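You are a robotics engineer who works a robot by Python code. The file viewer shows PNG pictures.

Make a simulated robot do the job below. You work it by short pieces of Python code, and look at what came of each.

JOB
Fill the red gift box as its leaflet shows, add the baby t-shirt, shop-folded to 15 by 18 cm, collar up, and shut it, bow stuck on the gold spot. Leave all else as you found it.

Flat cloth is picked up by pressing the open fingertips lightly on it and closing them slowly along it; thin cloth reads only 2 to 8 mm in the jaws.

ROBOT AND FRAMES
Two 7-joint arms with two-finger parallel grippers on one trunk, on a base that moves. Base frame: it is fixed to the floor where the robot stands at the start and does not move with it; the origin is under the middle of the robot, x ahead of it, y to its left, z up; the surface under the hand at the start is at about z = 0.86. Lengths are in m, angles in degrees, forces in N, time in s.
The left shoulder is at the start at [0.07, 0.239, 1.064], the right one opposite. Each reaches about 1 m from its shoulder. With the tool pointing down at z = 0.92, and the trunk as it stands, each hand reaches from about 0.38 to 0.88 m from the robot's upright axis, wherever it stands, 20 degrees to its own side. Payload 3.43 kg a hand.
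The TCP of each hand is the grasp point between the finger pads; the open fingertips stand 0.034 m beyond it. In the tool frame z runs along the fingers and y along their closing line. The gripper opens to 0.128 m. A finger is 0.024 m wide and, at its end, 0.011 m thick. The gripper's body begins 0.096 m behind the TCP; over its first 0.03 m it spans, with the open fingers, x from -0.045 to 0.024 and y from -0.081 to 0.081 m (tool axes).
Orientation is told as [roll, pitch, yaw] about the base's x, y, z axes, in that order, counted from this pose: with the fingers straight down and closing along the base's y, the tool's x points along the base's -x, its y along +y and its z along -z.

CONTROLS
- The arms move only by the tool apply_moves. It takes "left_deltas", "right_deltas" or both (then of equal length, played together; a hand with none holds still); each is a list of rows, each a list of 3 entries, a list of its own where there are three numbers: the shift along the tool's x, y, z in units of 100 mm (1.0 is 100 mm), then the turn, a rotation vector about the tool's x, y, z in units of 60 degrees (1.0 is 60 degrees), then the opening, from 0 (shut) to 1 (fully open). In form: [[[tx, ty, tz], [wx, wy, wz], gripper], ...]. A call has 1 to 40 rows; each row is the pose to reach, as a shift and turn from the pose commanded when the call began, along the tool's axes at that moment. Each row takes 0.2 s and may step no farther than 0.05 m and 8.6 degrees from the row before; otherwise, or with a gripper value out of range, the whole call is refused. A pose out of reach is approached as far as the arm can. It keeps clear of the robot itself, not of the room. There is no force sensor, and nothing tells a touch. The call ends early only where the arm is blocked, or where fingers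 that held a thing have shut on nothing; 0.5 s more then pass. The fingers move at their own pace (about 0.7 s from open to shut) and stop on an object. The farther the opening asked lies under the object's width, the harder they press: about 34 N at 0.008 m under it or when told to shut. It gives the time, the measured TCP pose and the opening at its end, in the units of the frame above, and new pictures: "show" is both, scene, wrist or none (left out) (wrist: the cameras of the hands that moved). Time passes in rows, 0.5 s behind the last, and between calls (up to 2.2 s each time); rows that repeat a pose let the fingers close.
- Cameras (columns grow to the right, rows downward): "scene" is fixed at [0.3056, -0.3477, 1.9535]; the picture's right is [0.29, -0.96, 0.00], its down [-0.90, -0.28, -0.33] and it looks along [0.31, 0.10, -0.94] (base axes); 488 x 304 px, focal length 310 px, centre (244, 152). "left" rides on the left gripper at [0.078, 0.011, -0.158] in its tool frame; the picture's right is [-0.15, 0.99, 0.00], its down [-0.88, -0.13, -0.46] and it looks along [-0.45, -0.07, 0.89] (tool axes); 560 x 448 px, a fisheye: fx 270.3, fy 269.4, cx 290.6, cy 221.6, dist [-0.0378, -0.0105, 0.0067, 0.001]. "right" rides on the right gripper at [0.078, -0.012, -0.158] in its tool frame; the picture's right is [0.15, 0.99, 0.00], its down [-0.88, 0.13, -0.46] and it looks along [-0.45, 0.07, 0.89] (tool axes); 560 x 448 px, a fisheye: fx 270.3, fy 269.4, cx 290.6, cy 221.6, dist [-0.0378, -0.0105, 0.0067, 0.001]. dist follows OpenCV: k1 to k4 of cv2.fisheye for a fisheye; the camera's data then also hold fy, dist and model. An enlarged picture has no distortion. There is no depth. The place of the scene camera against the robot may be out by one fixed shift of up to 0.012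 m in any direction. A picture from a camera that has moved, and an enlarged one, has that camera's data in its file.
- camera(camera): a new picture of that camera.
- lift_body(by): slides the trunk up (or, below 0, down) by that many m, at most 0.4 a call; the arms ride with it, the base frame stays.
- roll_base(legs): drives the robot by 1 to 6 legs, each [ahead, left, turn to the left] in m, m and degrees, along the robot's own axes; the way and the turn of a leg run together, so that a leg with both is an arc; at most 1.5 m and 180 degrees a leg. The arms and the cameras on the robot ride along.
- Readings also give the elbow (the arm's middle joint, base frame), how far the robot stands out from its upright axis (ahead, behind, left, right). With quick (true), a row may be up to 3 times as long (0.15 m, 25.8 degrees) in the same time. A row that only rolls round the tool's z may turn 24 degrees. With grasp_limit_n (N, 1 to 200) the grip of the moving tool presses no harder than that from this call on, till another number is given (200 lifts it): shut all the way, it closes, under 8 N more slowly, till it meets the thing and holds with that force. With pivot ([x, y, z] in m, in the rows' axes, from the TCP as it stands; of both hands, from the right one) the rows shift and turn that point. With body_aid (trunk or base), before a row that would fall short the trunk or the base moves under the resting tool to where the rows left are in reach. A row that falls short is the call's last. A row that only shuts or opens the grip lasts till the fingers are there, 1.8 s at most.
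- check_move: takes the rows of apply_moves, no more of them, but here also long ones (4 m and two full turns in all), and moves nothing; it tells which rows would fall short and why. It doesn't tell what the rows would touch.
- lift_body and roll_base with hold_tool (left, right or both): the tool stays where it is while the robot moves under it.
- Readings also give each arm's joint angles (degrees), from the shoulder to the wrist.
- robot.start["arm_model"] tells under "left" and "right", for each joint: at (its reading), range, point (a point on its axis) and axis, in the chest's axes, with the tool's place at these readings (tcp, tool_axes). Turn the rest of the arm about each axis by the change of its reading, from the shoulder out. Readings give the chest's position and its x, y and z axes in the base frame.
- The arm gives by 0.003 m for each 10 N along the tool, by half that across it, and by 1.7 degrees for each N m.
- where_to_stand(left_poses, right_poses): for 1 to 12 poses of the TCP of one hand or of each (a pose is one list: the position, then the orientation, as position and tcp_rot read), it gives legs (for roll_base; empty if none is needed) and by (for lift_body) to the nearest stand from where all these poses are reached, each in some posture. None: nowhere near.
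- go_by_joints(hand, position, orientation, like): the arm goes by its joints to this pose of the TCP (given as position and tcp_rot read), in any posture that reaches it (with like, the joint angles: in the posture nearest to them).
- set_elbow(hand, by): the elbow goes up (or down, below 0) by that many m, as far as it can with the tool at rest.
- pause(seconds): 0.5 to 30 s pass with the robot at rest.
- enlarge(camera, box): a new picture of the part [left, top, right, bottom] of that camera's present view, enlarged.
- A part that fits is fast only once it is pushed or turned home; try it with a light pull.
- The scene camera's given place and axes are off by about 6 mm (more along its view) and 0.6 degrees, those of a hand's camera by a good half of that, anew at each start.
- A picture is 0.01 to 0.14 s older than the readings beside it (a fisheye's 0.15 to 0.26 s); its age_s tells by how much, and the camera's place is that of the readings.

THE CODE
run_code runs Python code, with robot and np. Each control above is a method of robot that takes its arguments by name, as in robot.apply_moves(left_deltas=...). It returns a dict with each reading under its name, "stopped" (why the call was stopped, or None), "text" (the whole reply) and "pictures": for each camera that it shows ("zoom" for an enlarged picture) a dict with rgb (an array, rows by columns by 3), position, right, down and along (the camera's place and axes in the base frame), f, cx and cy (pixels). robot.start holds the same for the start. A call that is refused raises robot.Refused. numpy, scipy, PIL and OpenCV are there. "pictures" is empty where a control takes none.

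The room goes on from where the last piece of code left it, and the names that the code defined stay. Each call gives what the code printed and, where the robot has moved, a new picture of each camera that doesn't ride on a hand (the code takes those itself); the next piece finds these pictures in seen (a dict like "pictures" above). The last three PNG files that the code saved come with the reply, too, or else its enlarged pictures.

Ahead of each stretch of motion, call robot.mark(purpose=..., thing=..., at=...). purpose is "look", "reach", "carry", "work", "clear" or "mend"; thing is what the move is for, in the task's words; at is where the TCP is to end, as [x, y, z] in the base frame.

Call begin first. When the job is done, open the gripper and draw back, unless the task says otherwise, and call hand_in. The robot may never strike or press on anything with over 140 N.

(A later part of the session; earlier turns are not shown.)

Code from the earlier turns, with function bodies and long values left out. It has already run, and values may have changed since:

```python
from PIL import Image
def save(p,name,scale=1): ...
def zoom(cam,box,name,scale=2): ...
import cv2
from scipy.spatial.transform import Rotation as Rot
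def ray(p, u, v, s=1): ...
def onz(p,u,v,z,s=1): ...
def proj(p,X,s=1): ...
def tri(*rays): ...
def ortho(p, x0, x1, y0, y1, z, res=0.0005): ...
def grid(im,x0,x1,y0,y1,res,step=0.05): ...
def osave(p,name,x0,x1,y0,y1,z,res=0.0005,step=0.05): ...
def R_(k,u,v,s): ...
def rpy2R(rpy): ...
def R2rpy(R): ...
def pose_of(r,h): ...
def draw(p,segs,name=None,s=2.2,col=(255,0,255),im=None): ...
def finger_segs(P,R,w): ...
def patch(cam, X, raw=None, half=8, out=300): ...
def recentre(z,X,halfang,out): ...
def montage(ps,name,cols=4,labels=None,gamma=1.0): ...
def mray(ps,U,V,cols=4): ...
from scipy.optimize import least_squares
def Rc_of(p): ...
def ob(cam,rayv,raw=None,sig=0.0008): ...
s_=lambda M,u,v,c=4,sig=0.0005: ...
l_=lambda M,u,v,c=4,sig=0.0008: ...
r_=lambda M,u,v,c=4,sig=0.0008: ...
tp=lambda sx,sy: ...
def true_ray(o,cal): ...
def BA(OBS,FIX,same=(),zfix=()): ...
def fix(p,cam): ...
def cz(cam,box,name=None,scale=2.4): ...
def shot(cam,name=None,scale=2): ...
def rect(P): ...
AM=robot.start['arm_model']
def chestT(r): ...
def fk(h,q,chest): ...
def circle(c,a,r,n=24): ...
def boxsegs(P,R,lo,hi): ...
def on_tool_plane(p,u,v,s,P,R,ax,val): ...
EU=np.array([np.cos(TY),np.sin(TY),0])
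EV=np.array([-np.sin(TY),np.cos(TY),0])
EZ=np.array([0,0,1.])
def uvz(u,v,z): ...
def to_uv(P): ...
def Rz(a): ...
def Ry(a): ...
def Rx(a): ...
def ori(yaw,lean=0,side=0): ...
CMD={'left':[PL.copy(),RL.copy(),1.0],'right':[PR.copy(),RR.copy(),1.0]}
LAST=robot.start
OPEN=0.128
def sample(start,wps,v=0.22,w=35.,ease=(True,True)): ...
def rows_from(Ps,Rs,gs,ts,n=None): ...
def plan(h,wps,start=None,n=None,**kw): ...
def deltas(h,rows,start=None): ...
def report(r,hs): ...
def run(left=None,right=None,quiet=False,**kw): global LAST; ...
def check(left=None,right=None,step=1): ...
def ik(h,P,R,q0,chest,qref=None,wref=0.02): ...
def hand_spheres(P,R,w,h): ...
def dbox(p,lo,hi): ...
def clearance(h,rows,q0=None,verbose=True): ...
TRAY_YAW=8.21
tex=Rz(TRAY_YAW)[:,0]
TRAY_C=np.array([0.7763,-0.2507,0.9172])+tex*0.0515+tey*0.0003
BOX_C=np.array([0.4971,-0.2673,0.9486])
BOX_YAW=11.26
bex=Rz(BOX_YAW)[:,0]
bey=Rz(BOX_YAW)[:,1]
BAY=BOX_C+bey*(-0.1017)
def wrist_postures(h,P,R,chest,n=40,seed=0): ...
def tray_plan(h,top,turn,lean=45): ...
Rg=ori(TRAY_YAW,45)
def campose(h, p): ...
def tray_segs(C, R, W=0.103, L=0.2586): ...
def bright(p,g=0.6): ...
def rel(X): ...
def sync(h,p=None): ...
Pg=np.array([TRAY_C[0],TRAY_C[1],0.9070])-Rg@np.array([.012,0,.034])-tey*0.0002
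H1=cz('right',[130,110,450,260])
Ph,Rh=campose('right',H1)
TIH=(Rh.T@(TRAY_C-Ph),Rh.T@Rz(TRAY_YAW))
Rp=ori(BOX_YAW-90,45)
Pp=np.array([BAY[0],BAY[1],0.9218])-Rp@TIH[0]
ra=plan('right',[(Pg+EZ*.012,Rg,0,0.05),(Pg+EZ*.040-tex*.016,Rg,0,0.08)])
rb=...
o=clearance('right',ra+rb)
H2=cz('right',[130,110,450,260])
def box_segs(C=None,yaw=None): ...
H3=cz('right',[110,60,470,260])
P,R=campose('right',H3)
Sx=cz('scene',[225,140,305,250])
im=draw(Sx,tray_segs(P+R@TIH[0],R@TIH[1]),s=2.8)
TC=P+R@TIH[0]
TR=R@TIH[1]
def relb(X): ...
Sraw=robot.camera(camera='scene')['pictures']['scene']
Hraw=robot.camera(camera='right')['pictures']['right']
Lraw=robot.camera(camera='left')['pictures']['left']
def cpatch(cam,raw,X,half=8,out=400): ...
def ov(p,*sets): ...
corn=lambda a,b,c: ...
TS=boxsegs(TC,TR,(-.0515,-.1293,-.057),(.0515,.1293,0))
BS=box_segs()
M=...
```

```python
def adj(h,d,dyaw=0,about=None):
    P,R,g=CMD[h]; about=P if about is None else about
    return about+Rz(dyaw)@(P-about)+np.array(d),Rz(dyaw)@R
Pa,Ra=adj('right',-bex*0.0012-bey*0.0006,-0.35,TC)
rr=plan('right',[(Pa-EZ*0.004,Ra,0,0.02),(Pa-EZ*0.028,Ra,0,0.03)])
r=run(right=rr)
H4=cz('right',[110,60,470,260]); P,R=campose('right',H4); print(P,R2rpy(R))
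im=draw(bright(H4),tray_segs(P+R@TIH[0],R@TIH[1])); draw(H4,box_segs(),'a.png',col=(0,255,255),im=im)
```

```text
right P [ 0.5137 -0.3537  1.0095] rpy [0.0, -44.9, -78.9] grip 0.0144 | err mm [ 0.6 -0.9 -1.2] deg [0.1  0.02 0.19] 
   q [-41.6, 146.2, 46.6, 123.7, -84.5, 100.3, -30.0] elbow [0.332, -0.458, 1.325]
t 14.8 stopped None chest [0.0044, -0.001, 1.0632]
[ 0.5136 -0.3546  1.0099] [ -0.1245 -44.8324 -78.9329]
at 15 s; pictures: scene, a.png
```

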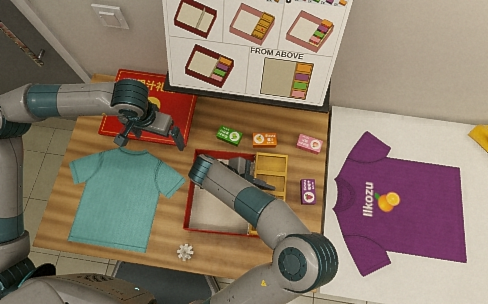

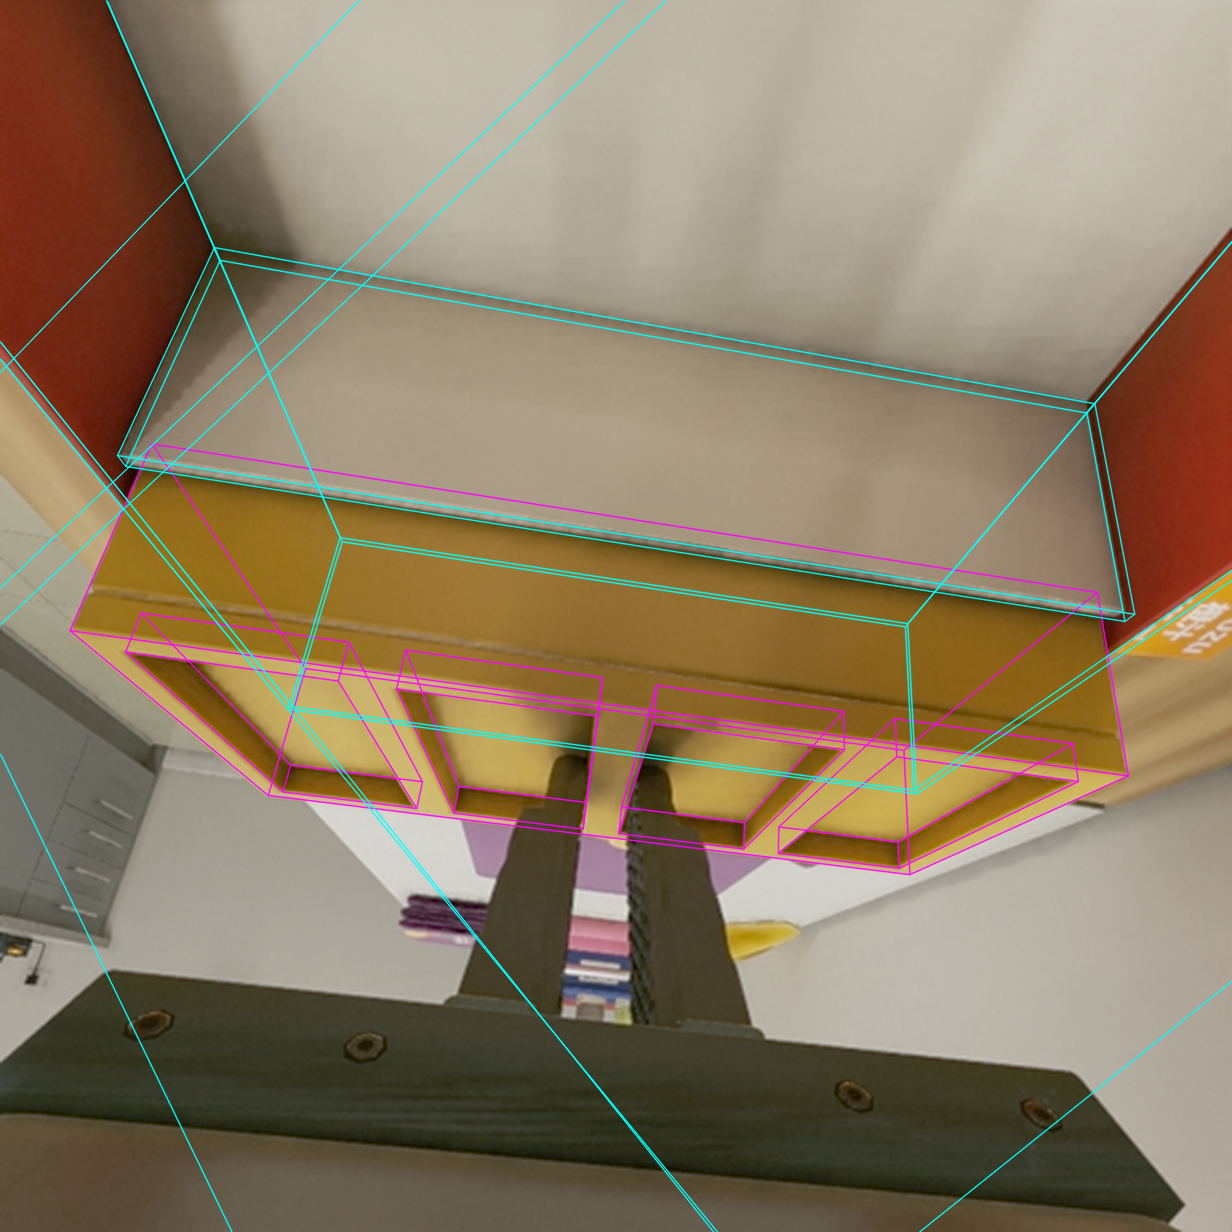

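```python
P0,R0_,_=CMD['right']
r=run(right=plan('right',[(P0-EZ*0.055,R0_,0,0.07),(P0-EZ*0.0662,R0_,0,0.03)]))
H5=cz('right',[110,100,470,280]); P,R=campose('right',H5); print(P,R2rpy(R),'tray top',(P+R@TIH[0]))
im=draw(bright(H5),tray_segs(P+R@TIH[0],R@TIH[1])); draw(H5,box_segs(),'a.png',col=(0,255,255),im=im)
```

```text
right P [ 0.5138 -0.3529  0.9434] rpy [0.1, -45.0, -79.1] grip 0.0144 | err mm [ 0.7 -0.1 -1.1] deg [ 0.01 -0.07  0.06] 
   q [-49.2, 146.8, 45.0, 126.1, -90.2, 97.7, -22.7] elbow [0.366, -0.455, 1.289]
t 16.6 stopped None chest [0.0044, -0.0009, 1.0638]
[ 0.5137 -0.3537  0.9437] [  0.0226 -44.9303 -79.1017] tray top [ 0.5165 -0.3688  0.9208]
at 17 s; pictures: scene, a.png
```

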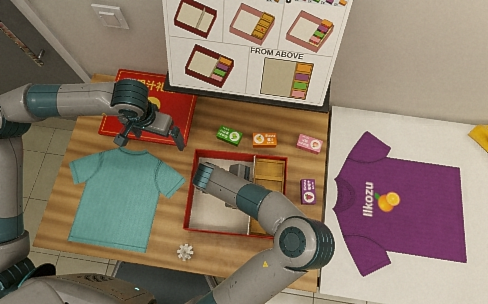

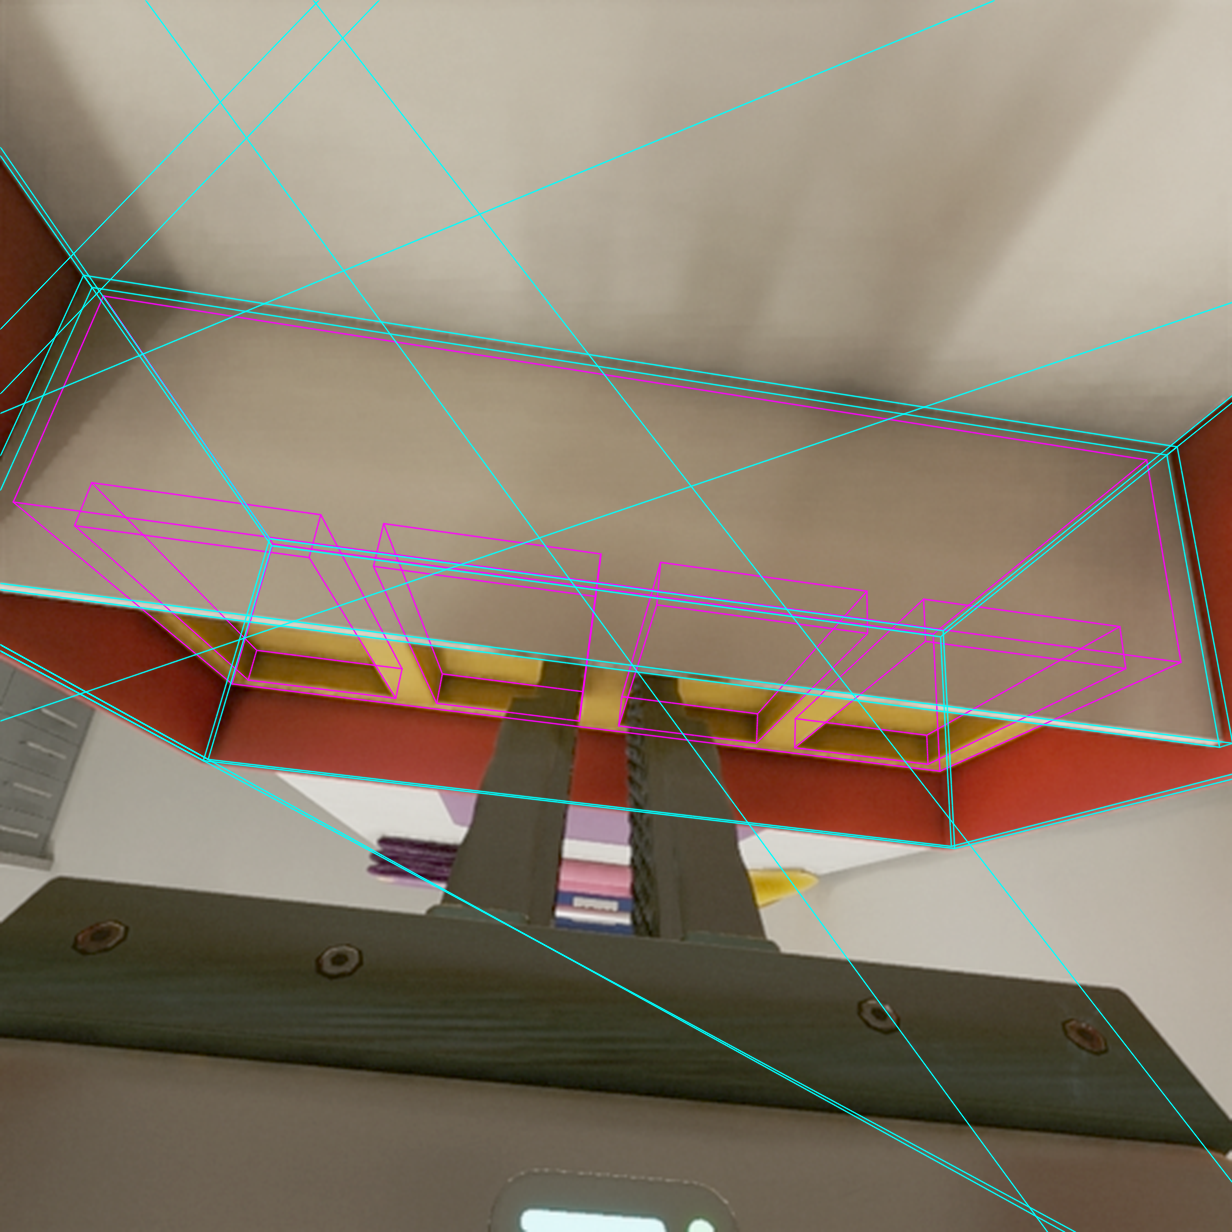

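```python
PKP={'pink':(np.array([0.7573,-0.4618]),-1.6),'green':(np.array([0.7037,-0.1727]),-6.2),'orange':(np.array([0.7243,-0.3009]),16.9),'purple':(np.array([0.5829,-0.4983]),-74.3)}
def pack_grasp(c,wyaw,lean,depth,ztop=0.8903):
    R=ori(wyaw-90,lean); cx=.012*np.sign(lean)
    return np.array([c[0],c[1],ztop-depth])-R@np.array([cx,0,.034]),R
def pack_segs(C,R): return boxsegs(C,R,(-.023,-.043,-.030),(.023,.043,0))
Pk,Rk=pack_grasp(*PKP['pink'],-33,0.014)
P0,R0_,_=CMD['right']
robot.mark(purpose='clear',thing='tray insert for the gift box',at=list(map(float,P0+EZ*0.06)))
ro=[(P0,R0_,0.036/OPEN)]
Ppre=Pk+EZ*0.035-EV*0.012
rb=plan('right',[(P0+EZ*0.035+bey*0.008,R0_,0.036,0.1),(P0+EZ*0.085+bex*0.03-bey*0.02,ori(-82,25),0.05),(np.array([0.665,-0.485,1.02]),ori(-88,-18),0.07),(Ppre,Rk,0.075,0.16)],start=ro[-1],w=38)
o=clearance('right',rb); print([round(float(x[0]),3) for x in o])
check(right=ro+rb)
```

```text
shelf clearance hand 0.018 arm 0.067; worst ik err 0.284 q end [ -65.  146.   15.   36.    3.   87. -111.]
[0.156, 0.147, 0.137, 0.116, 0.093, 0.077, 0.065, 0.052, 0.04, 0.027, 0.018, 0.029, 0.042, 0.039, 0.025, 0.02, 0.034, 0.045]
right hand would fall short: row 18, 19 (row 18: joint 1, 2 at its end (1 is at the shoulder); short by 0.026 m and 2.0 degrees; no clear posture reaches the last pose from here; it does with the base 0.1 m ahead and 0.0 to the left; it does with the tool turned by [-1.0, -25.0, -16.0] degrees about the base axes; with body_aid the robot looks for a place from which the rows are in reach)
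at 17 s; pictures: scene
```

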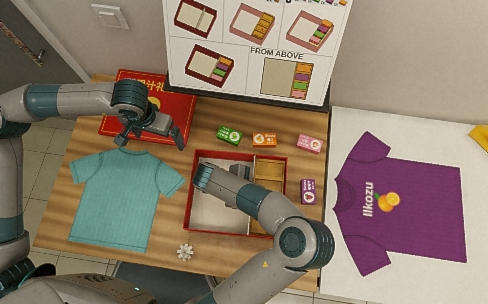

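```python
def cell_c(i,TCc=None,yaw=None):
    TCc=TRAY_IN if TCc is None else TCc; e=Rz(TRAY_IN_YAW if yaw is None else yaw)[:,0]
    return TCc+e*(i-1.5)*0.0641
TRAY_IN=BOX_C+bey*(-0.1017); TRAY_IN[2]=0.9205; TRAY_IN_YAW=11.26
def rim_clear(rows,h='right'):
    # lowest hand points (body corners, camera) against the box rim height
    out=[]
    for P,R,g in rows:
        pts=[[x,y,-.096] for x in(-.024,.024) for y in(-.081,.081)]+[[-.045,0,-.11],[.095,0,-.15]]
        out.append(min((P+R@np.array(p))[2] for p in pts)-0.9486)
    return min(out)
for lean in (40,45):
    Pk,Rk=pack_grasp(*PKP['pink'],lean,0.014)
    Ppre=Pk+EZ*0.024
    rb=plan('right',[(P0+EZ*0.04+bey*0.008,R0_,0.036,0.1),(P0+EZ*0.062+bex*0.07-bey*0.03,ori(-83,45),0.05),(np.array([0.68,-0.425,0.985]),ori(-89,45),0.07),(Ppre,Rk,0.075,0.16)],start=ro[-1],w=38)
    rg=plan('right',[(Pk,Rk,0.07,0.06)],start=rb[-1])
    Pc,Rc_=pack_grasp(cell_c(0),11.26,lean,0.014,0.939)
    rc=plan('right',[(Pk+EZ*0.015-EU*0.01,Rk,0,0.08),(Pk+EZ*0.045-EU*0.09,Rk,0),(Pk+EZ*0.105-EU*0.2+EV*0.02,ori(-86,lean),0),(Pc+EZ*0.055+bex*0.02,Rc_,0),(Pc,Rc_,0)],start=rg[-1])
    o=clearance('right',rb+rg+rc); print([round(float(min(x[:2])),3) for x in o],rim_clear(rb+rg+rc))
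    check(right=ro+rb+rg+rc,step=2)
```

```text
shelf clearance hand -0.019 arm -0.010; worst ik err 0.469 q end [-48. 133.  54. 141. -86. 106. -18.]
[0.154, 0.143, 0.131, 0.086, 0.052, 0.021, -0.009, -0.019, -0.009, 0.002, 0.007, 0.014, 0.021, 0.027, 0.023, 0.015, 0.004, 0.005, 0.028, 0.056, 0.078, 0.11, 0.143, 0.173, 0.195, 0.217, 0.23] 0.015300805929909123
right hand would fall short: row 5, 6, 7, 8, 9 (row 5: joint 1, 2 at its end (1 is at the shoulder); short by 0.026 m and 1.0 degrees; another posture of the arm reaches the last pose; with body_aid the robot looks for a place from which the rows are in reach)
shelf clearance hand -0.017 arm -0.008; worst ik err 0.567 q end [-50. 137.  54. 142. -87. 109. -14.]
[0.154, 0.143, 0.131, 0.086, 0.052, 0.021, -0.01, -0.017, -0.002, 0.011, 0.017, 0.021, 0.027, 0.034, 0.037, 0.032, 0.025, 0.019, 0.015, 0.03, 0.062, 0.082, 0.113, 0.146, 0.176, 0.198, 0.221, 0.235] -0.0008822151001587342
right hand would fall short: row 6, 7, 8, 9, 10 (row 6: joint 1, 2 at its end (1 is at the shoulder); short by 0.06 m and 2.0 degrees; another posture of the arm reaches the last pose; with body_aid the robot looks for a place from which the rows are in reach)
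at 17 s; pictures: scene
```

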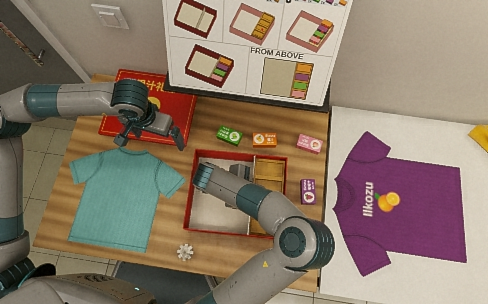

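```python
def ik_elbow(h,P,R,q0,chest,ez):
    rng=np.array(AM[h]['range'])
    def res(q):
        p,r,pp,_=fk(h,q,chest); return np.concatenate([(p-P)*10,Rot.from_matrix(r@R.T).as_rotvec()*3,[(pp[3][2]-ez)*0.5]])
    s=least_squares(res,q0,bounds=(rng[:,0]+1,rng[:,1]-1),x_scale=10); return s.x,np.linalg.norm(s.fun[:6])
ch=chestT(LAST)
Pup=P0+EZ*0.095+bey*0.0-bex*0.01; Rup=ori(-80,30)
qa,e=ik('right',Pup,Rup,np.array(LAST['right_joint angles']),ch); print('qa',np.round(qa),e)
Pk,Rk=pack_grasp(*PKP['pink'],42,0.014)
for ez in (1.05,1.1,1.15,1.2):
    q,e=ik_elbow('right',Pk,Rk,np.array([110,20,-90,60,-70,100,-50.]),ch,ez); print('pink',ez,np.round(q),round(e,4),fk('right',q,ch)[2][3])
Pmid=uvz(0.52,-0.585,1.02); Rmid=ori(-90,36)
for ez in (1.1,1.15,1.2,1.25):
    qb,e=ik_elbow('right',Pmid,Rmid,np.array([110,20,-90,60,-70,100,-50.]),ch,ez); print('mid',ez,np.round(qb),round(e,4))
    if ez in(1.15,1.25):
        for t in np.linspace(0,1,9):
            p,r_,pp,_=fk('right',qa+(qb-qa)*t,ch); print('   ',round(t,2),'tcp',to_uv(p),'wrist',to_uv(pp[5]),'elbow',to_uv(pp[3]))
```

```text
qa [-39. 137.  53. 119. -77.  99. -39.] 8.788946029777318e-05
pink 1.05 [  89.   31.  -84.   61. -132.  114.  -68.] 0.0004 [ 0.4553 -0.4305  1.0615]
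pink 1.1 [  96.   31. -100.   61. -119.  108.  -63.] 0.0 [ 0.4542 -0.4294  1.1   ]
pink 1.15 [ 105.   28. -121.   61. -103.   98.  -60.] 0.0 [ 0.4539 -0.4134  1.15  ]
pink 1.2 [ 113.   21. -144.   61.  -84.   85.  -59.] 0.0 [ 0.4554 -0.3742  1.2   ]
mid 1.1 [ 119.   53. -110.   96. -102.  114.  -56.] 0.0027
mid 1.15 [ 119.   53. -110.   96. -102.  114.  -56.] 0.0012
    0.0 tcp [ 0.4466 -0.4239  1.0395] wrist [ 0.4432 -0.306   1.2439] elbow [ 0.2177 -0.5497  1.3082]
    0.12 tcp [ 0.3877 -0.5571  1.0784] wrist [ 0.3995 -0.4369  1.2811] elbow [ 0.1011 -0.5939  1.3082]
    0.25 tcp [ 0.316  -0.6486  1.0612] wrist [ 0.3394 -0.5514  1.2749] elbow [ 0.0107 -0.6291  1.2578]
    0.38 tcp [ 0.2764 -0.6912  0.9986] wrist [ 0.3026 -0.6295  1.2249] elbow [-0.0313 -0.6552  1.178 ]
    0.5 tcp [ 0.2893 -0.6895  0.9267] wrist [ 0.3149 -0.6601  1.1595] elbow [-0.0176 -0.6712  1.0988]
    0.62 tcp [ 0.3445 -0.6582  0.8809] wrist [ 0.3722 -0.6425  1.1148] elbow [ 0.042  -0.6756  1.0493]
    0.75 tcp [ 0.4161 -0.6181  0.8797] wrist [ 0.4467 -0.5872  1.1117] elbow [ 0.124  -0.6665  1.0485]
    0.88 tcp [ 0.4804 -0.5896  0.9262] wrist [ 0.5081 -0.5142  1.1481] elbow [ 0.1988 -0.6422  1.0999]
    1.0 tcp [ 0.52   -0.585   1.0199] wrist [ 0.5401 -0.4478  1.2109] elbow [ 0.2398 -0.6022  1.1916]
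mid 1.2 [ 121.   52. -113.   96. -101.  112.  -56.] 0.0
mid 1.25 [ 131.   48. -130.   96.  -93.  103.  -54.] 0.0
    0.0 tcp [ 0.4466 -0.4239  1.0395] wrist [ 0.4432 -0.306   1.2439] elbow [ 0.2177 -0.5497  1.3082]
    0.12 tcp [ 0.3817 -0.561   1.0713] wrist [ 0.3957 -0.4475  1.2777] elbow [ 0.0934 -0.5962  1.3069]
    0.25 tcp [ 0.3096 -0.6482  1.04  ] wrist [ 0.3323 -0.5676  1.2606] elbow [ 0.0006 -0.6327  1.2488]
    0.38 tcp [ 0.2803 -0.6774  0.9637] wrist [ 0.3011 -0.6414  1.1961] elbow [-0.0349 -0.6588  1.1614]
    0.5 tcp [ 0.3089 -0.6574  0.8876] wrist [ 0.3276 -0.6582  1.1229] elbow [-0.0078 -0.6734  1.0819]
    0.62 tcp [ 0.3739 -0.6105  0.8478] wrist [ 0.3972 -0.6229  1.0823] elbow [ 0.0652 -0.6744  1.0436]
    0.75 tcp [ 0.444  -0.5673  0.856 ] wrist [ 0.4725 -0.5559  1.09  ] elbow [ 0.1518 -0.6599  1.064 ]
    0.88 tcp [ 0.4979 -0.5551  0.9117] wrist [ 0.5239 -0.4879  1.1365] elbow [ 0.2164 -0.6286  1.1398]
    1.0 tcp [ 0.52  -0.585  1.02 ] wrist [ 0.5401 -0.4478  1.211 ] elbow [ 0.2315 -0.5806  1.25  ]
at 17 s; pictures: none, as the robot has not moved
```

```python
def best_posture(h,P,R,ch,q0=(115,30,-110,90,-90,100,-50),verbose=''):
    rng=np.array(AM[h]['range']); res=[]
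    for ez in np.arange(0.95,1.45,0.05):
        q,e=ik_elbow(h,P,R,np.array(q0,float),ch,ez)
        if e<0.003: res.append((float(np.min(np.minimum(q-rng[:,0],rng[:,1]-q))),q,fk(h,q,ch)[2][3]))
    if not res: print(verbose,'none'); return None
    b=max(res,key=lambda x:x[0]); print(verbose,'margin %.0f'%b[0],np.round(b[1]),'elbow',b[2],'n',len(res)); return b[1]
for nm,i,leans in (('pink',0,(42,35)),('green',1,(-35,35)),('purple',2,(0,)),('orange',3,(-35,40))):
    for lean in leans:
        best_posture('right',*pack_grasp(*PKP[nm],lean,0.014),ch,verbose=f'{nm} {lean} pick')
        best_posture('right',*pack_grasp(cell_c(i),11.26,lean,0.014,0.939),ch,verbose=f'{nm} {lean} place')
```

```text
pink 42 pick margin 17 [ 105.   28. -121.   61. -103.   98.  -60.] elbow [ 0.4539 -0.4134  1.15  ] n 7
pink 42 place margin 3 [ 129.   46. -123.  141.  -87.  109.  -16.] elbow [ 0.3274 -0.5289  1.25  ] n 6
pink 35 pick margin 19 [ 105.   30. -117.   60. -100.   96.  -63.] elbow [ 0.4459 -0.43    1.15  ] n 7
pink 35 place margin 4 [ 133.   51. -124.  140.  -85.  104.  -23.] elbow [ 0.2975 -0.5528  1.25  ] n 7
green -35 pick margin 49 [ 97.  43. -95.  82. -59.  66. -50.] elbow [ 0.4066 -0.5044  1.1   ] n 10
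green -35 place margin 28 [106.  75. -96. 104. -50.  87. -71.] elbow [ 0.2059 -0.6449  1.1   ] n 8
green 35 pick margin 16 [ 111.    4. -127.   65.  -74.   99.  -35.] elbow [ 0.4785 -0.2459  1.2   ] n 6
green 35 place margin 13 [ 129.   46. -124.  129.  -88.  102.  -28.] elbow [ 0.3281 -0.5283  1.25  ] n 7
purple 0 pick margin 27 [ 118.   64. -117.   93.  -78.   88.    9.] elbow [ 0.2645 -0.6124  1.15  ] n 10
purple 0 place margin 28 [ 125.   57. -117.  108.  -72.   87.  -55.] elbow [ 0.2918 -0.5811  1.2   ] n 9
orange -35 pick margin 22 [ 96.  37. -98.  49. -48.  93. -95.] elbow [ 0.4298 -0.4721  1.1   ] n 7
orange -35 place margin 31 [ 112.   57. -111.   81.  -43.   84.  -82.] elbow [ 0.314  -0.5823  1.15  ] n 10
orange 40 pick margin 21 [ 112.   22. -124.   84.  -98.   94.  -50.] elbow [ 0.4551 -0.3749  1.2   ] n 9
orange 40 place margin 15 [ 123.   33. -125.  106.  -92.  100.  -38.] elbow [ 0.3961 -0.4491  1.25  ] n 7
at 17 s; pictures: none, as the robot has not moved
```

```python
P0,R0_,_=CMD['right']
Pup=P0+EZ*0.135-bex*0.03-bey*0.06; Rup=ori(-82,18)
robot.mark(purpose='clear',thing='tray insert for the gift box',at=list(map(float,Pup)))
ro=[(P0,R0_,0.036/OPEN)]
rb=plan('right',[(P0+EZ*0.045+bey*0.004,R0_,0.04,0.12),(Pup,Rup,0.075)],start=ro[-1],w=30)
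check(right=ro+rb)
r=run(right=ro+rb)
Sx=cz('scene',[225,140,305,250],'b.png',2.8)
```

```text
every row is in reach
right P [ 0.4959 -0.4178  1.0777] rpy [0.1, -17.9, -81.6] grip 0.0754 | err mm [ 0.5 -0.3 -1.8] deg [ 0.11 -0.08  0.43] 
   q [-30.0, 126.7, 48.9, 112.2, -71.0, 99.8, -53.4] elbow [0.227, -0.568, 1.292]
t 19.2 stopped None chest [0.004, -0.0013, 1.0636]
at 19 s; pictures: scene, b.png
```

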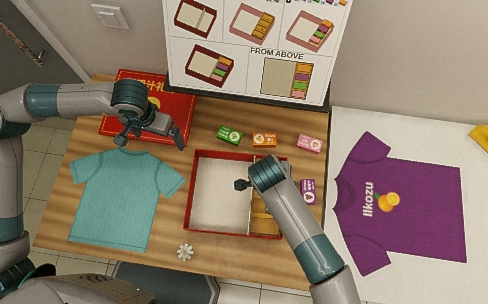

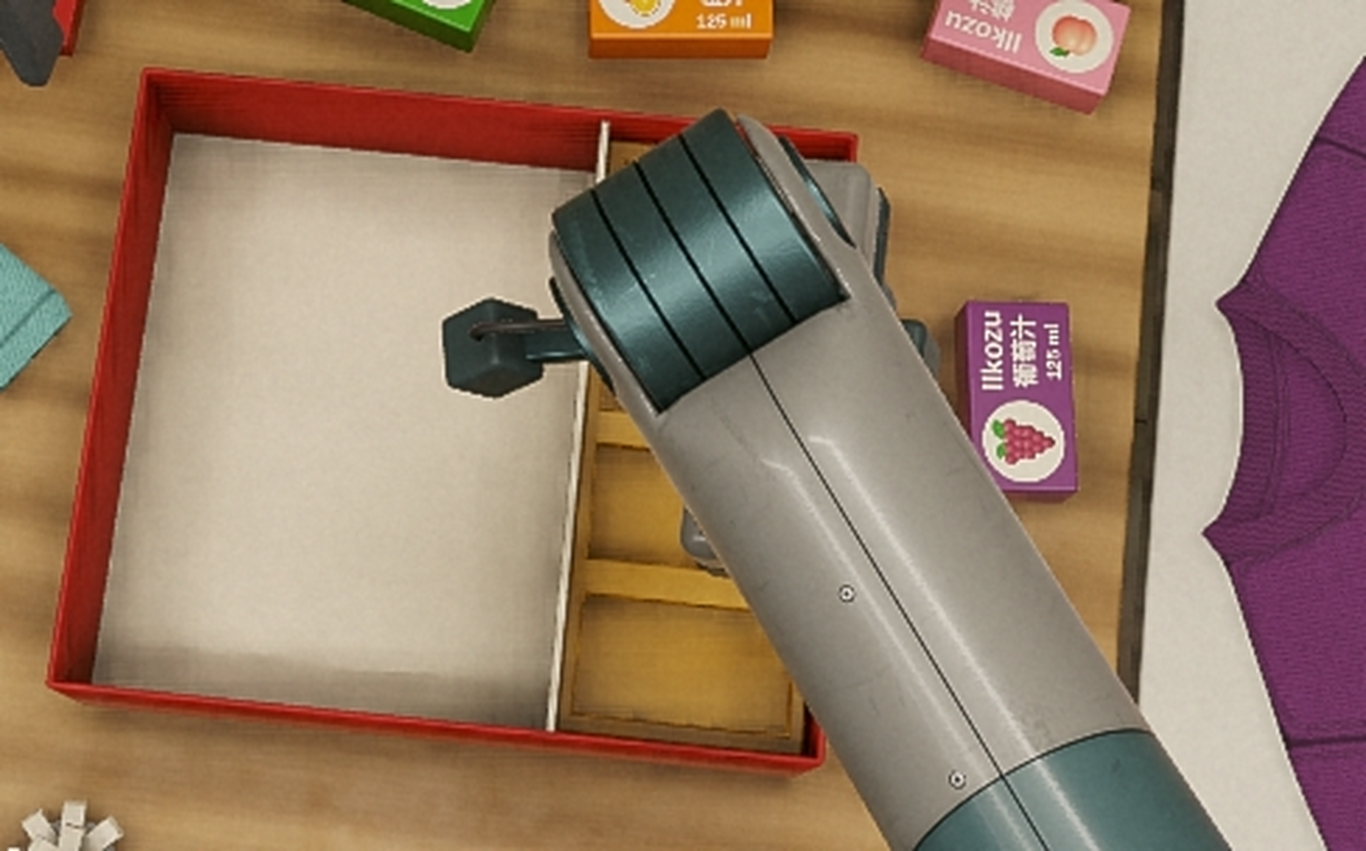

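```python
ch=chestT(LAST); qa=np.array(LAST['right_joint angles'])
Pk,Rk=pack_grasp(*PKP['pink'],-20,0.013)
PB=uvz(0.50,-0.585,1.07); RB=ori(-91.6,-20)
qb,e=ik_elbow('right',PB,RB,np.array([110,60,-100,80,-60,90,-70.]),ch,1.15); print(np.round(qb),e)
for t in np.linspace(0,1,9):
    p,r_,pp,_=fk('right',qa+(qb-qa)*t,ch); print('   ',round(t,2),'tcp',to_uv(p),'wrist',to_uv(pp[5]),'elbow',to_uv(pp[3]))
robot.mark(purpose='reach',thing='pink juice carton',at=list(map(float,Pk)))
try:
    r=robot.go_by_joints(hand='right',position=list(map(float,PB)),orientation=list(map(float,R2rpy(RB))),like=list(map(float,qb))); LAST=r
    CMD['right'][0]=PB; CMD['right'][1]=RB; report(r,['right']); print(r['text'])
except robot.Refused as ex: print('refused',ex)
```

```text
[113.  64. -88.  73. -66. 109. -70.] 2.1892400569990436e-14
    0.0 tcp [ 0.4268 -0.4829  1.0804] wrist [ 0.4258 -0.4099  1.3049] elbow [ 0.1426 -0.5945  1.2922]
    0.12 tcp [ 0.3762 -0.5745  1.1029] wrist [ 0.3733 -0.5206  1.3327] elbow [ 0.0552 -0.6203  1.2752]
    0.25 tcp [ 0.3284 -0.6397  1.0899] wrist [ 0.3163 -0.6197  1.3247] elbow [-0.007  -0.6416  1.2278]
    0.38 tcp [ 0.3055 -0.6752  1.0515] wrist [ 0.2804 -0.6959  1.2852] elbow [-0.0336 -0.6584  1.1653]
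    0.5 tcp [ 0.3168 -0.6825  1.0081] wrist [ 0.2822 -0.7423  1.2338] elbow [-0.0226 -0.6703  1.1061]
    0.62 tcp [ 0.3573 -0.6672  0.9801] wrist [ 0.3217 -0.7571  1.1954] elbow [ 0.0195 -0.676   1.067 ]
    0.75 tcp [ 0.4118 -0.6386  0.9799] wrist [ 0.3836 -0.7434  1.1895] elbow [ 0.0789 -0.674   1.0601]
    0.88 tcp [ 0.4638 -0.6076  1.0107] wrist [ 0.4453 -0.709   1.223 ] elbow [ 0.1381 -0.663   1.0892]
    1.0 tcp [ 0.5   -0.585  1.07 ] wrist [ 0.4861 -0.6645  1.2918] elbow [ 0.1798 -0.642   1.15  ]
right P [ 0.579  -0.5067  1.0694] rpy [0.0, 20.1, -91.7] grip 0.0754 | err mm [-0.5 -0.3 -0.6] deg [ 0.1 -0.  -0.1] 
   q [114.3, 64.4, -89.4, 74.4, -65.1, 108.5, -69.7] elbow [0.265, -0.612, 1.153]
t 26.5 stopped None chest [0.0042, -0.0019, 1.0637]
t: 26.5
left_position: [0.5573, -0.0065, 1.0945]
left_tcp_rot: [0.1, 0.1, 0.1]
left_grip_width: 0.1279
left_joint angles: [118.9, 13.6, -89.6, 86.8, -62.3, 98.3, -104.5]
left_elbow: [0.441, 0.308, 1.269]
right_position: [0.579, -0.5067, 1.0694]
right_tcp_rot: [0.0, 20.1, -91.7]
right_grip_width: 0.0754
right_joint angles: [114.3, 64.4, -89.4, 74.4, -65.1, 108.5, -69.7]
right_elbow: [0.265, -0.612, 1.153]
trunk travel left (down, up): [-0.544, 0.396]
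robot x, y, heading: [0.0049, 0.0015, -0.2]
stands out: [0.64, 0.3, 0.37, 0.68]
chest position: [0.0042, -0.0019, 1.0637]
chest axes: [[1.0, 0.0, -0.0039], [0.0, 1.0, 0.0018], [0.0039, -0.0018, 1.0]]
at 26 s; pictures: scene
```

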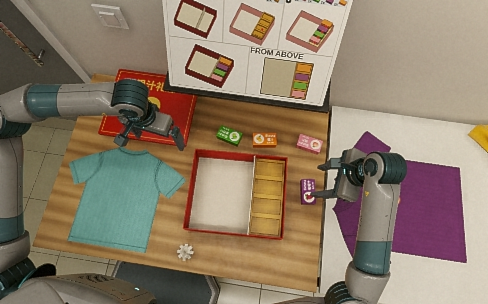

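```python
Sb=cz('scene',[240,150,300,243]); Sb1=cz('scene',[232,150,310,199]); Sb2=cz('scene',[226,192,304,241])
def topview(p,C,yaw,hx,hy,z,res=0.00015):
    e1=Rz(yaw)[:,0];e2=Rz(yaw)[:,1]
    xs=np.arange(hx,-hx,-res); ys=np.arange(hy,-hy,-res); XX,YY=np.meshgrid(xs,ys,indexing='ij')
    Pw=np.array([C[0],C[1],z])+XX.reshape(-1,1)*e1+YY.reshape(-1,1)*e2
    uv=proj(p,Pw).astype(np.float32)
    return cv2.remap(np.asarray(p['rgb']).astype(np.uint8),uv[:,0].reshape(XX.shape),uv[:,1].reshape(XX.shape),cv2.INTER_CUBIC),xs,ys
def edges1d(prof,coords,thr=4,sig=2):
    from scipy.ndimage import gaussian_filter1d
    g=np.linalg.norm(gaussian_filter1d(prof.astype(float),sig,axis=0,order=1),axis=1)
    idx=[i for i in range(1,len(g)-1) if g[i]>g[i-1] and g[i]>=g[i+1] and g[i]>thr]
    return [(round(float(coords[i])*1000,1),round(float(g[i]),1)) for i in idx]
im1,xs,ys=topview(Sb1,TRAY_IN+bex*0.07,BOX_YAW,0.075,0.065,0.9205)
im2,xs,ys=topview(Sb2,TRAY_IN-bex*0.07,BOX_YAW,0.075,0.065,0.9205)
for im,off in((im1,.07),(im2,-.07)):
    print('x edges',edges1d(im[:,330:530].mean(1),xs+off,1.2))
    for r0 in (250,680): print('y edges',edges1d(im[r0:r0+100].mean(0),ys,1.2))
Image.fromarray(np.concatenate([im1,im2],1)).save('a.png')
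Sp=cz('scene',[270,120,350,170]); Sg=cz('scene',[205,115,285,165]); Su=cz('scene',[270,165,350,215])
ims=[]
for nm,p in (('pink',Sp),('green',Sg),('orange',Sg),('purple',Su)):
    c,wy=PKP[nm]; im,xs,ys=topview(p,c,wy,0.04,0.055,0.8903); ims.append(im)
    print(nm,'x',edges1d(im[:,110:150].mean(1),xs,3),'\n   x',edges1d(im[:,-150:-110].mean(1),xs,3),'\n   y',edges1d(im[140:165].mean(0),ys,3),'\n   y',edges1d(im[-165:-140].mean(0),ys,3))
Image.fromarray(np.concatenate([np.concatenate(ims[:2],1),np.concatenate(ims[2:],1)],0)).save('b.png')
```

```text
x edges [(143.8, 8.1), (142.8, 10.0), (141.4, 9.4), (131.4, 5.3), (129.4, 16.5), (126.3, 1.5), (123.1, 4.1), (121.0, 11.0), (117.9, 7.1), (115.0, 1.8), (75.4, 1.3), (72.6, 2.9), (70.9, 7.8), (59.1, 2.4), (57.0, 16.0), (54.4, 8.2), (51.6, 1.7), (10.8, 1.5), (8.4, 4.1), (7.0, 9.8)]
y edges [(57.1, 1.6), (55.7, 21.5), (53.9, 2.7), (52.6, 37.3), (50.3, 9.8), (47.8, 2.3), (46.0, 3.2), (44.6, 3.0), (43.3, 2.0), (40.9, 1.4), (40.0, 1.3), (-40.7, 2.2), (-43.6, 2.2), (-44.2, 2.3), (-45.7, 5.1), (-48.1, 1.6), (-51.2, 12.7), (-53.8, 8.4), (-57.4, 7.5), (-58.7, 6.7), (-59.8, 6.4)]
y edges [(59.8, 1.4), (55.6, 16.1), (53.8, 2.1), (52.4, 33.3), (50.5, 11.1), (47.8, 1.9), (46.1, 4.7), (44.6, 2.6), (42.7, 1.8), (41.5, 1.6), (39.7, 1.4), (-40.6, 2.4), (-44.0, 3.8), (-45.2, 7.0), (-50.9, 13.6), (-53.5, 8.1), (-55.6, 3.7), (-57.5, 7.8), (-58.7, 9.7), (-59.8, 12.2), (-60.7, 3.0)]
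x edges [(-7.0, 14.3), (-8.9, 7.8), (-11.8, 1.9), (-54.8, 5.3), (-57.2, 8.3), (-71.0, 13.7), (-72.5, 8.6), (-75.5, 2.0), (-118.4, 4.8), (-120.4, 3.9), (-121.9, 5.5), (-123.4, 2.6), (-128.0, 11.2), (-129.4, 10.5), (-130.0, 10.8), (-131.2, 10.7), (-135.2, 3.4), (-137.3, 3.8), (-143.6, 7.7)]
y edges [(59.0, 1.4), (55.4, 18.7), (54.4, 1.5), (53.6, 2.1), (52.3, 38.8), (50.8, 12.5), (47.9, 2.6), (46.3, 5.6), (44.8, 3.4), (42.8, 1.4), (41.3, 1.8), (-40.1, 1.8), (-41.6, 1.5), (-43.3, 4.8), (-44.8, 7.7), (-46.7, 1.2), (-50.8, 14.4), (-53.8, 8.8), (-57.7, 9.1), (-58.9, 10.3), (-59.8, 9.9)]
y edges [(56.8, 1.9), (55.4, 20.8), (54.2, 1.2), (53.6, 2.1), (52.3, 40.8), (50.6, 11.8), (48.4, 2.9), (46.4, 6.3), (44.9, 4.7), (41.8, 1.9), (-40.7, 1.9), (-43.0, 5.2), (-44.6, 7.5), (-47.8, 2.1), (-50.8, 14.3), (-53.8, 7.9), (-57.7, 9.1), (-58.9, 9.4), (-59.9, 9.6)]
pink x [(23.8, 12.2), (-6.8, 7.9), (-8.3, 3.8), (-13.7, 4.4), (-20.6, 8.3), (-21.6, 9.0), (-22.8, 12.3), (-34.5, 4.3)] 
   x [(22.5, 16.0), (-21.9, 4.1), (-24.0, 11.4), (-36.0, 5.7)] 
   y [(41.4, 11.3), (30.9, 13.3), (29.5, 13.4), (28.5, 13.5), (27.3, 13.7), (26.1, 13.8), (24.7, 13.2), (23.5, 13.3), (22.2, 13.4), (19.2, 10.9), (17.8, 8.9), (16.6, 5.3), (15.4, 9.0), (14.4, 7.2), (11.1, 5.7), (8.8, 10.5), (7.8, 10.2), (6.1, 3.5), (-44.3, 13.6)] 
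   y [(43.9, 12.0), (42.1, 13.2), (10.8, 5.8), (8.8, 6.5), (7.3, 7.2), (5.4, 6.9), (3.7, 5.6), (1.6, 4.9), (-43.5, 25.0), (-44.6, 3.1)]
green x [(22.9, 6.8), (7.6, 7.9), (1.9, 17.0), (0.4, 17.0), (-3.5, 6.7), (-8.0, 25.2), (-9.5, 9.4), (-14.9, 15.7), (-21.6, 9.5), (-23.0, 12.4), (-33.2, 8.6)] 
   x [(22.2, 5.0), (12.0, 5.1), (10.8, 5.4), (8.1, 3.4), (-9.5, 4.3), (-11.4, 5.0), (-12.5, 5.2), (-22.1, 10.7), (-23.4, 12.8), (-33.8, 7.7)] 
   y [(43.3, 5.0), (33.0, 20.0), (31.8, 18.4), (30.6, 16.5), (29.4, 18.2), (28.2, 20.6), (27.0, 20.1), (25.6, 19.0), (24.3, 18.6), (21.4, 15.9), (20.1, 9.3), (18.9, 4.8), (17.7, 11.0), (16.5, 8.0), (15.0, 7.0), (13.2, 11.7), (11.2, 12.9), (9.9, 11.2), (8.4, 9.0), (-12.5, 4.4), (-14.1, 3.1), (-16.1, 3.6), (-27.5, 4.5), (-41.9, 5.7), (-42.8, 3.7)] 
   y [(43.6, 8.2), (12.6, 18.9), (10.6, 18.9), (9.0, 19.8), (7.0, 19.3), (5.4, 15.7), (3.4, 17.2), (-11.0, 6.5), (-13.5, 4.4), (-24.2, 3.8), (-29.1, 5.4), (-41.4, 6.7)]
orange x [(22.5, 7.8), (12.7, 4.8), (10.2, 3.8), (-9.9, 3.6), (-11.1, 3.9), (-13.1, 5.3), (-21.5, 11.7), (-23.1, 12.0), (-34.4, 6.9)] 
   x [(22.6, 7.1), (15.1, 9.4), (9.7, 6.4), (7.9, 16.9), (-21.5, 10.3), (-23.0, 11.5), (-34.2, 9.1)] 
   y [(43.6, 7.3), (42.3, 6.0), (29.1, 3.6), (27.9, 3.9), (25.9, 3.3), (15.7, 3.1), (13.8, 3.4), (12.3, 3.7), (-2.3, 10.3), (-4.5, 10.3), (-6.0, 14.3), (-8.0, 15.0), (-9.6, 16.6), (-11.4, 15.9), (-42.8, 8.1)] 
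   y [(43.9, 6.1), (42.3, 6.8), (30.0, 4.5), (28.9, 4.4), (27.6, 4.0), (16.0, 3.2), (12.9, 3.7), (11.5, 4.4), (-9.3, 13.4), (-10.5, 13.8), (-12.5, 12.3), (-14.7, 5.9), (-15.8, 6.2), (-17.3, 9.4), (-18.3, 3.8), (-19.4, 8.5), (-20.7, 14.6), (-23.7, 17.4), (-24.9, 16.0), (-26.1, 13.5), (-27.5, 14.3), (-28.8, 13.5), (-30.0, 11.2), (-31.1, 11.5), (-32.3, 14.3), (-42.8, 15.1)]
purple x [(23.5, 7.2), (22.5, 3.4), (2.5, 20.8), (0.9, 17.6), (-6.3, 3.0), (-7.4, 23.7), (-8.9, 11.0), (-14.1, 11.1), (-22.2, 10.0), (-28.2, 4.2)] 
   x [(23.5, 4.8), (13.8, 6.8), (11.8, 4.6), (9.4, 3.3), (-9.3, 4.1), (-11.1, 4.2), (-12.8, 6.5), (-20.7, 4.7), (-22.1, 10.5), (-28.7, 4.9)] 
   y [(42.9, 3.8), (42.1, 15.4), (41.1, 5.3), (31.8, 24.8), (30.6, 23.1), (29.4, 22.9), (28.2, 25.1), (27.0, 28.3), (25.6, 29.2), (24.4, 28.1), (23.2, 24.9), (20.2, 19.4), (18.9, 14.1), (17.7, 8.4), (16.5, 14.4), (15.1, 13.0), (12.0, 14.2), (9.9, 19.8), (8.8, 21.2), (7.2, 6.5), (-2.6, 7.9), (-21.8, 23.9), (-23.4, 3.1), (-26.4, 3.9), (-28.4, 4.0), (-30.6, 6.1), (-41.4, 3.5), (-42.8, 7.5), (-43.7, 4.2)] 
   y [(42.1, 8.2), (41.2, 5.7), (11.1, 16.7), (9.3, 18.4), (7.6, 20.4), (5.8, 20.3), (4.0, 14.6), (1.9, 12.8), (-13.8, 4.1), (-15.3, 3.9), (-25.8, 3.0), (-27.5, 3.8), (-29.4, 3.9), (-41.4, 7.4), (-42.3, 11.9), (-43.8, 5.2)]
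at 26 s; pictures: a.png, b.png
```

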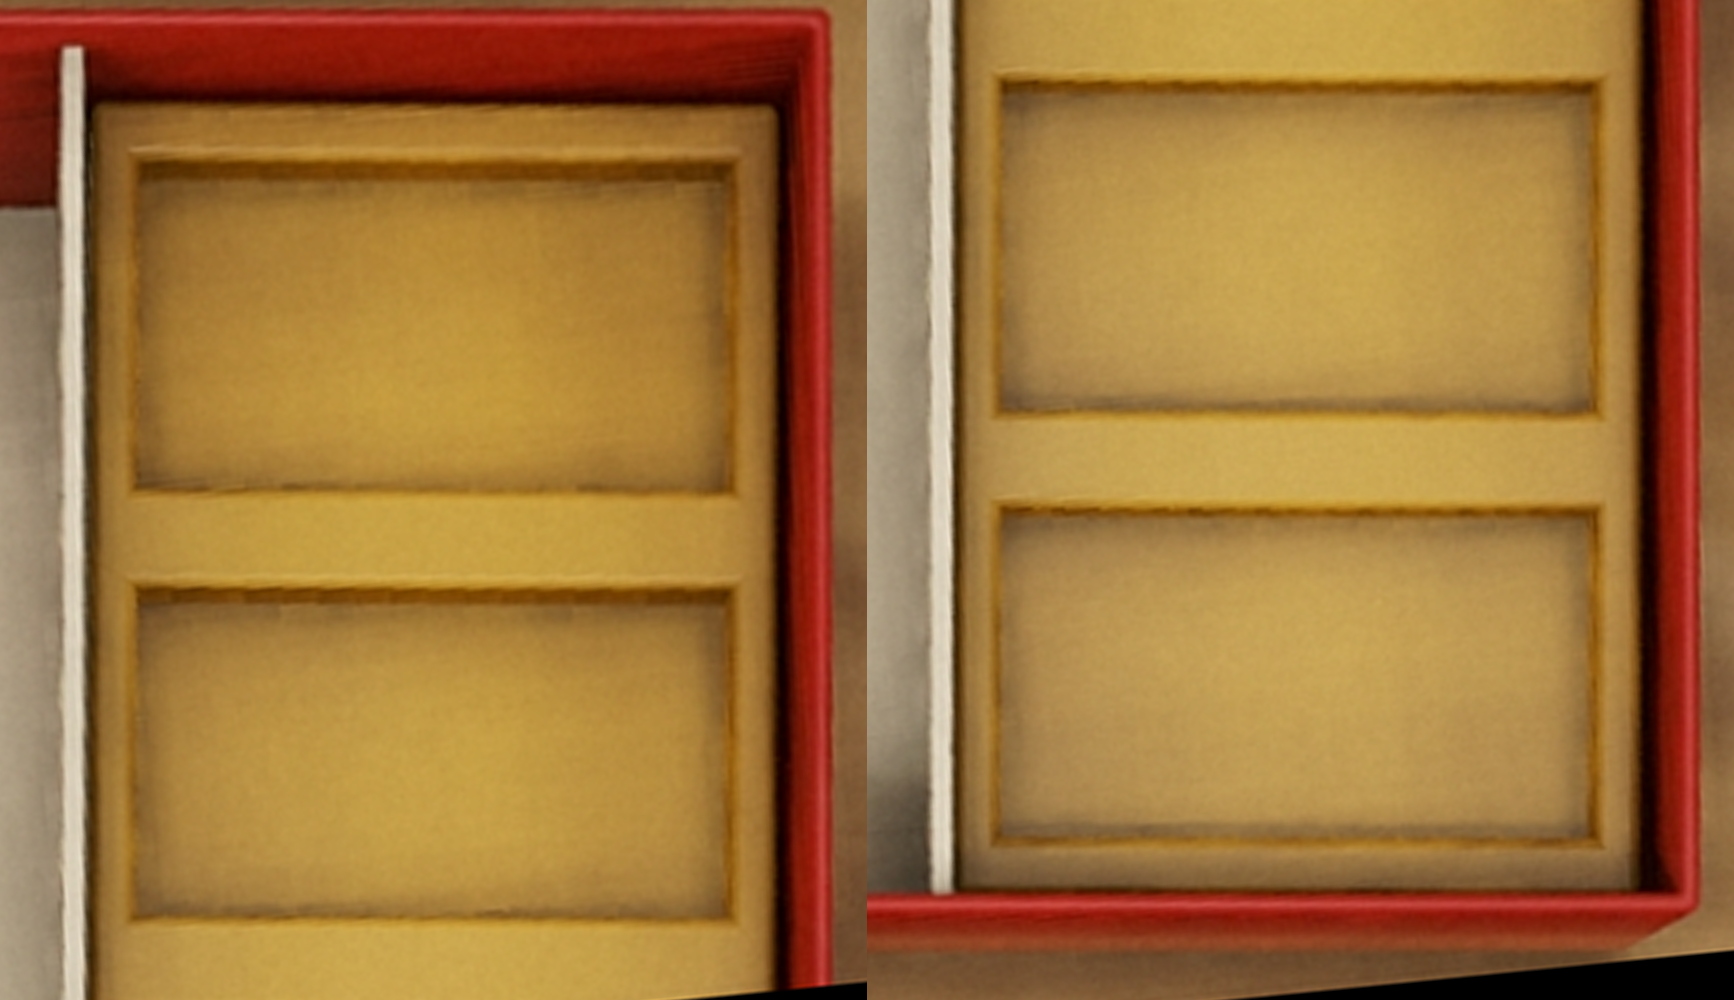

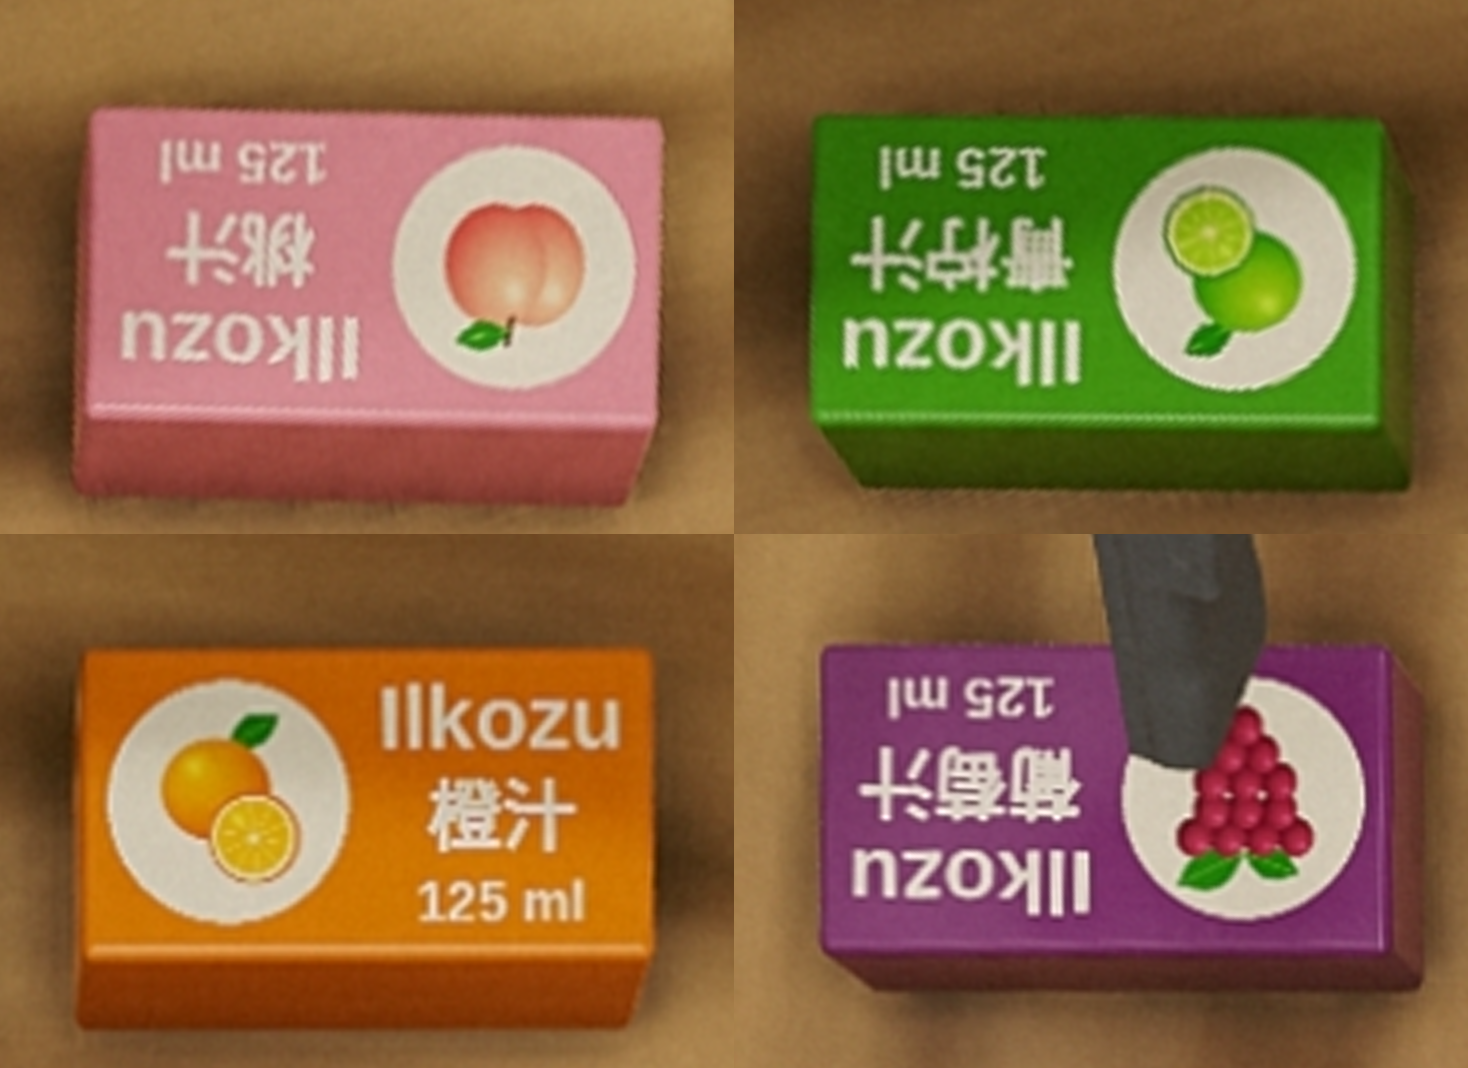

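```python
def upd(nm,dx,dy,dyaw):
    c,wy=PKP[nm]; PKP[nm]=(c+(Rz(wy)@np.array([dx,dy,0]))[:2]/1000,wy+dyaw)
upd('pink',0,-1.1,-1.0);upd('green',-0.3,0.4,-0.4);upd('orange',-0.2,0.3,0);upd('purple',0.7,-0.5,0)
TRAY_IN=TRAY_IN-bey*0.0001; TRAY_IN_YAW=11.18
sync('right')
Pk,Rk=pack_grasp(*PKP['pink'],-21,0.0135)
Ppre=Pk+EZ*0.028-EU*0.004
rb=plan('right',[(uvz(0.62,-0.585,0.975),Rk,0.075),(Ppre,Rk,0.072,0.14)])
rg=plan('right',[(Pk,Rk,0.062,0.06)],start=rb[-1])
o=clearance('right',rb+rg); print([round(float(min(x[:2])),3) for x in o])
c=check(right=rb+rg)
if 'every row' in c['text']:
    r=run(right=rb)
    H=shot('right'); Hz=cz('right',[170,110,410,290]); P,R=campose('right',H)
    draw(bright(Hz,.8),pack_segs(np.append(PKP['pink'][0],0.8903),Rz(PKP['pink'][1]))+finger_segs(P,R,r['right_grip_width']),'a.png')
```

```text
sync right [-0.6 -1.3 -0.8] reading-cam [0.1 1.  0.2]
shelf clearance hand 0.017 arm 0.051; worst ik err 0.000 q end [ 96.  39. -92.  33. -68.  96. -91.]
[0.085, 0.074, 0.054, 0.028, 0.017, 0.024, 0.029, 0.034, 0.043, 0.05, 0.052]
every row is in reach
right P [ 0.7539 -0.4635  0.9412] rpy [-0.2, 20.9, -92.7] grip 0.0725 | err mm [0.6 1.  0.4] deg [-0.09  0.19 -0.03] 
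   q [98.6, 39.9, -89.9, 35.7, -69.6, 98.5, -88.4] elbow [0.416, -0.489, 1.116]
t 28.3 stopped None chest [0.005, -0.0016, 1.0637]
at 28 s; pictures: scene, a.png
```

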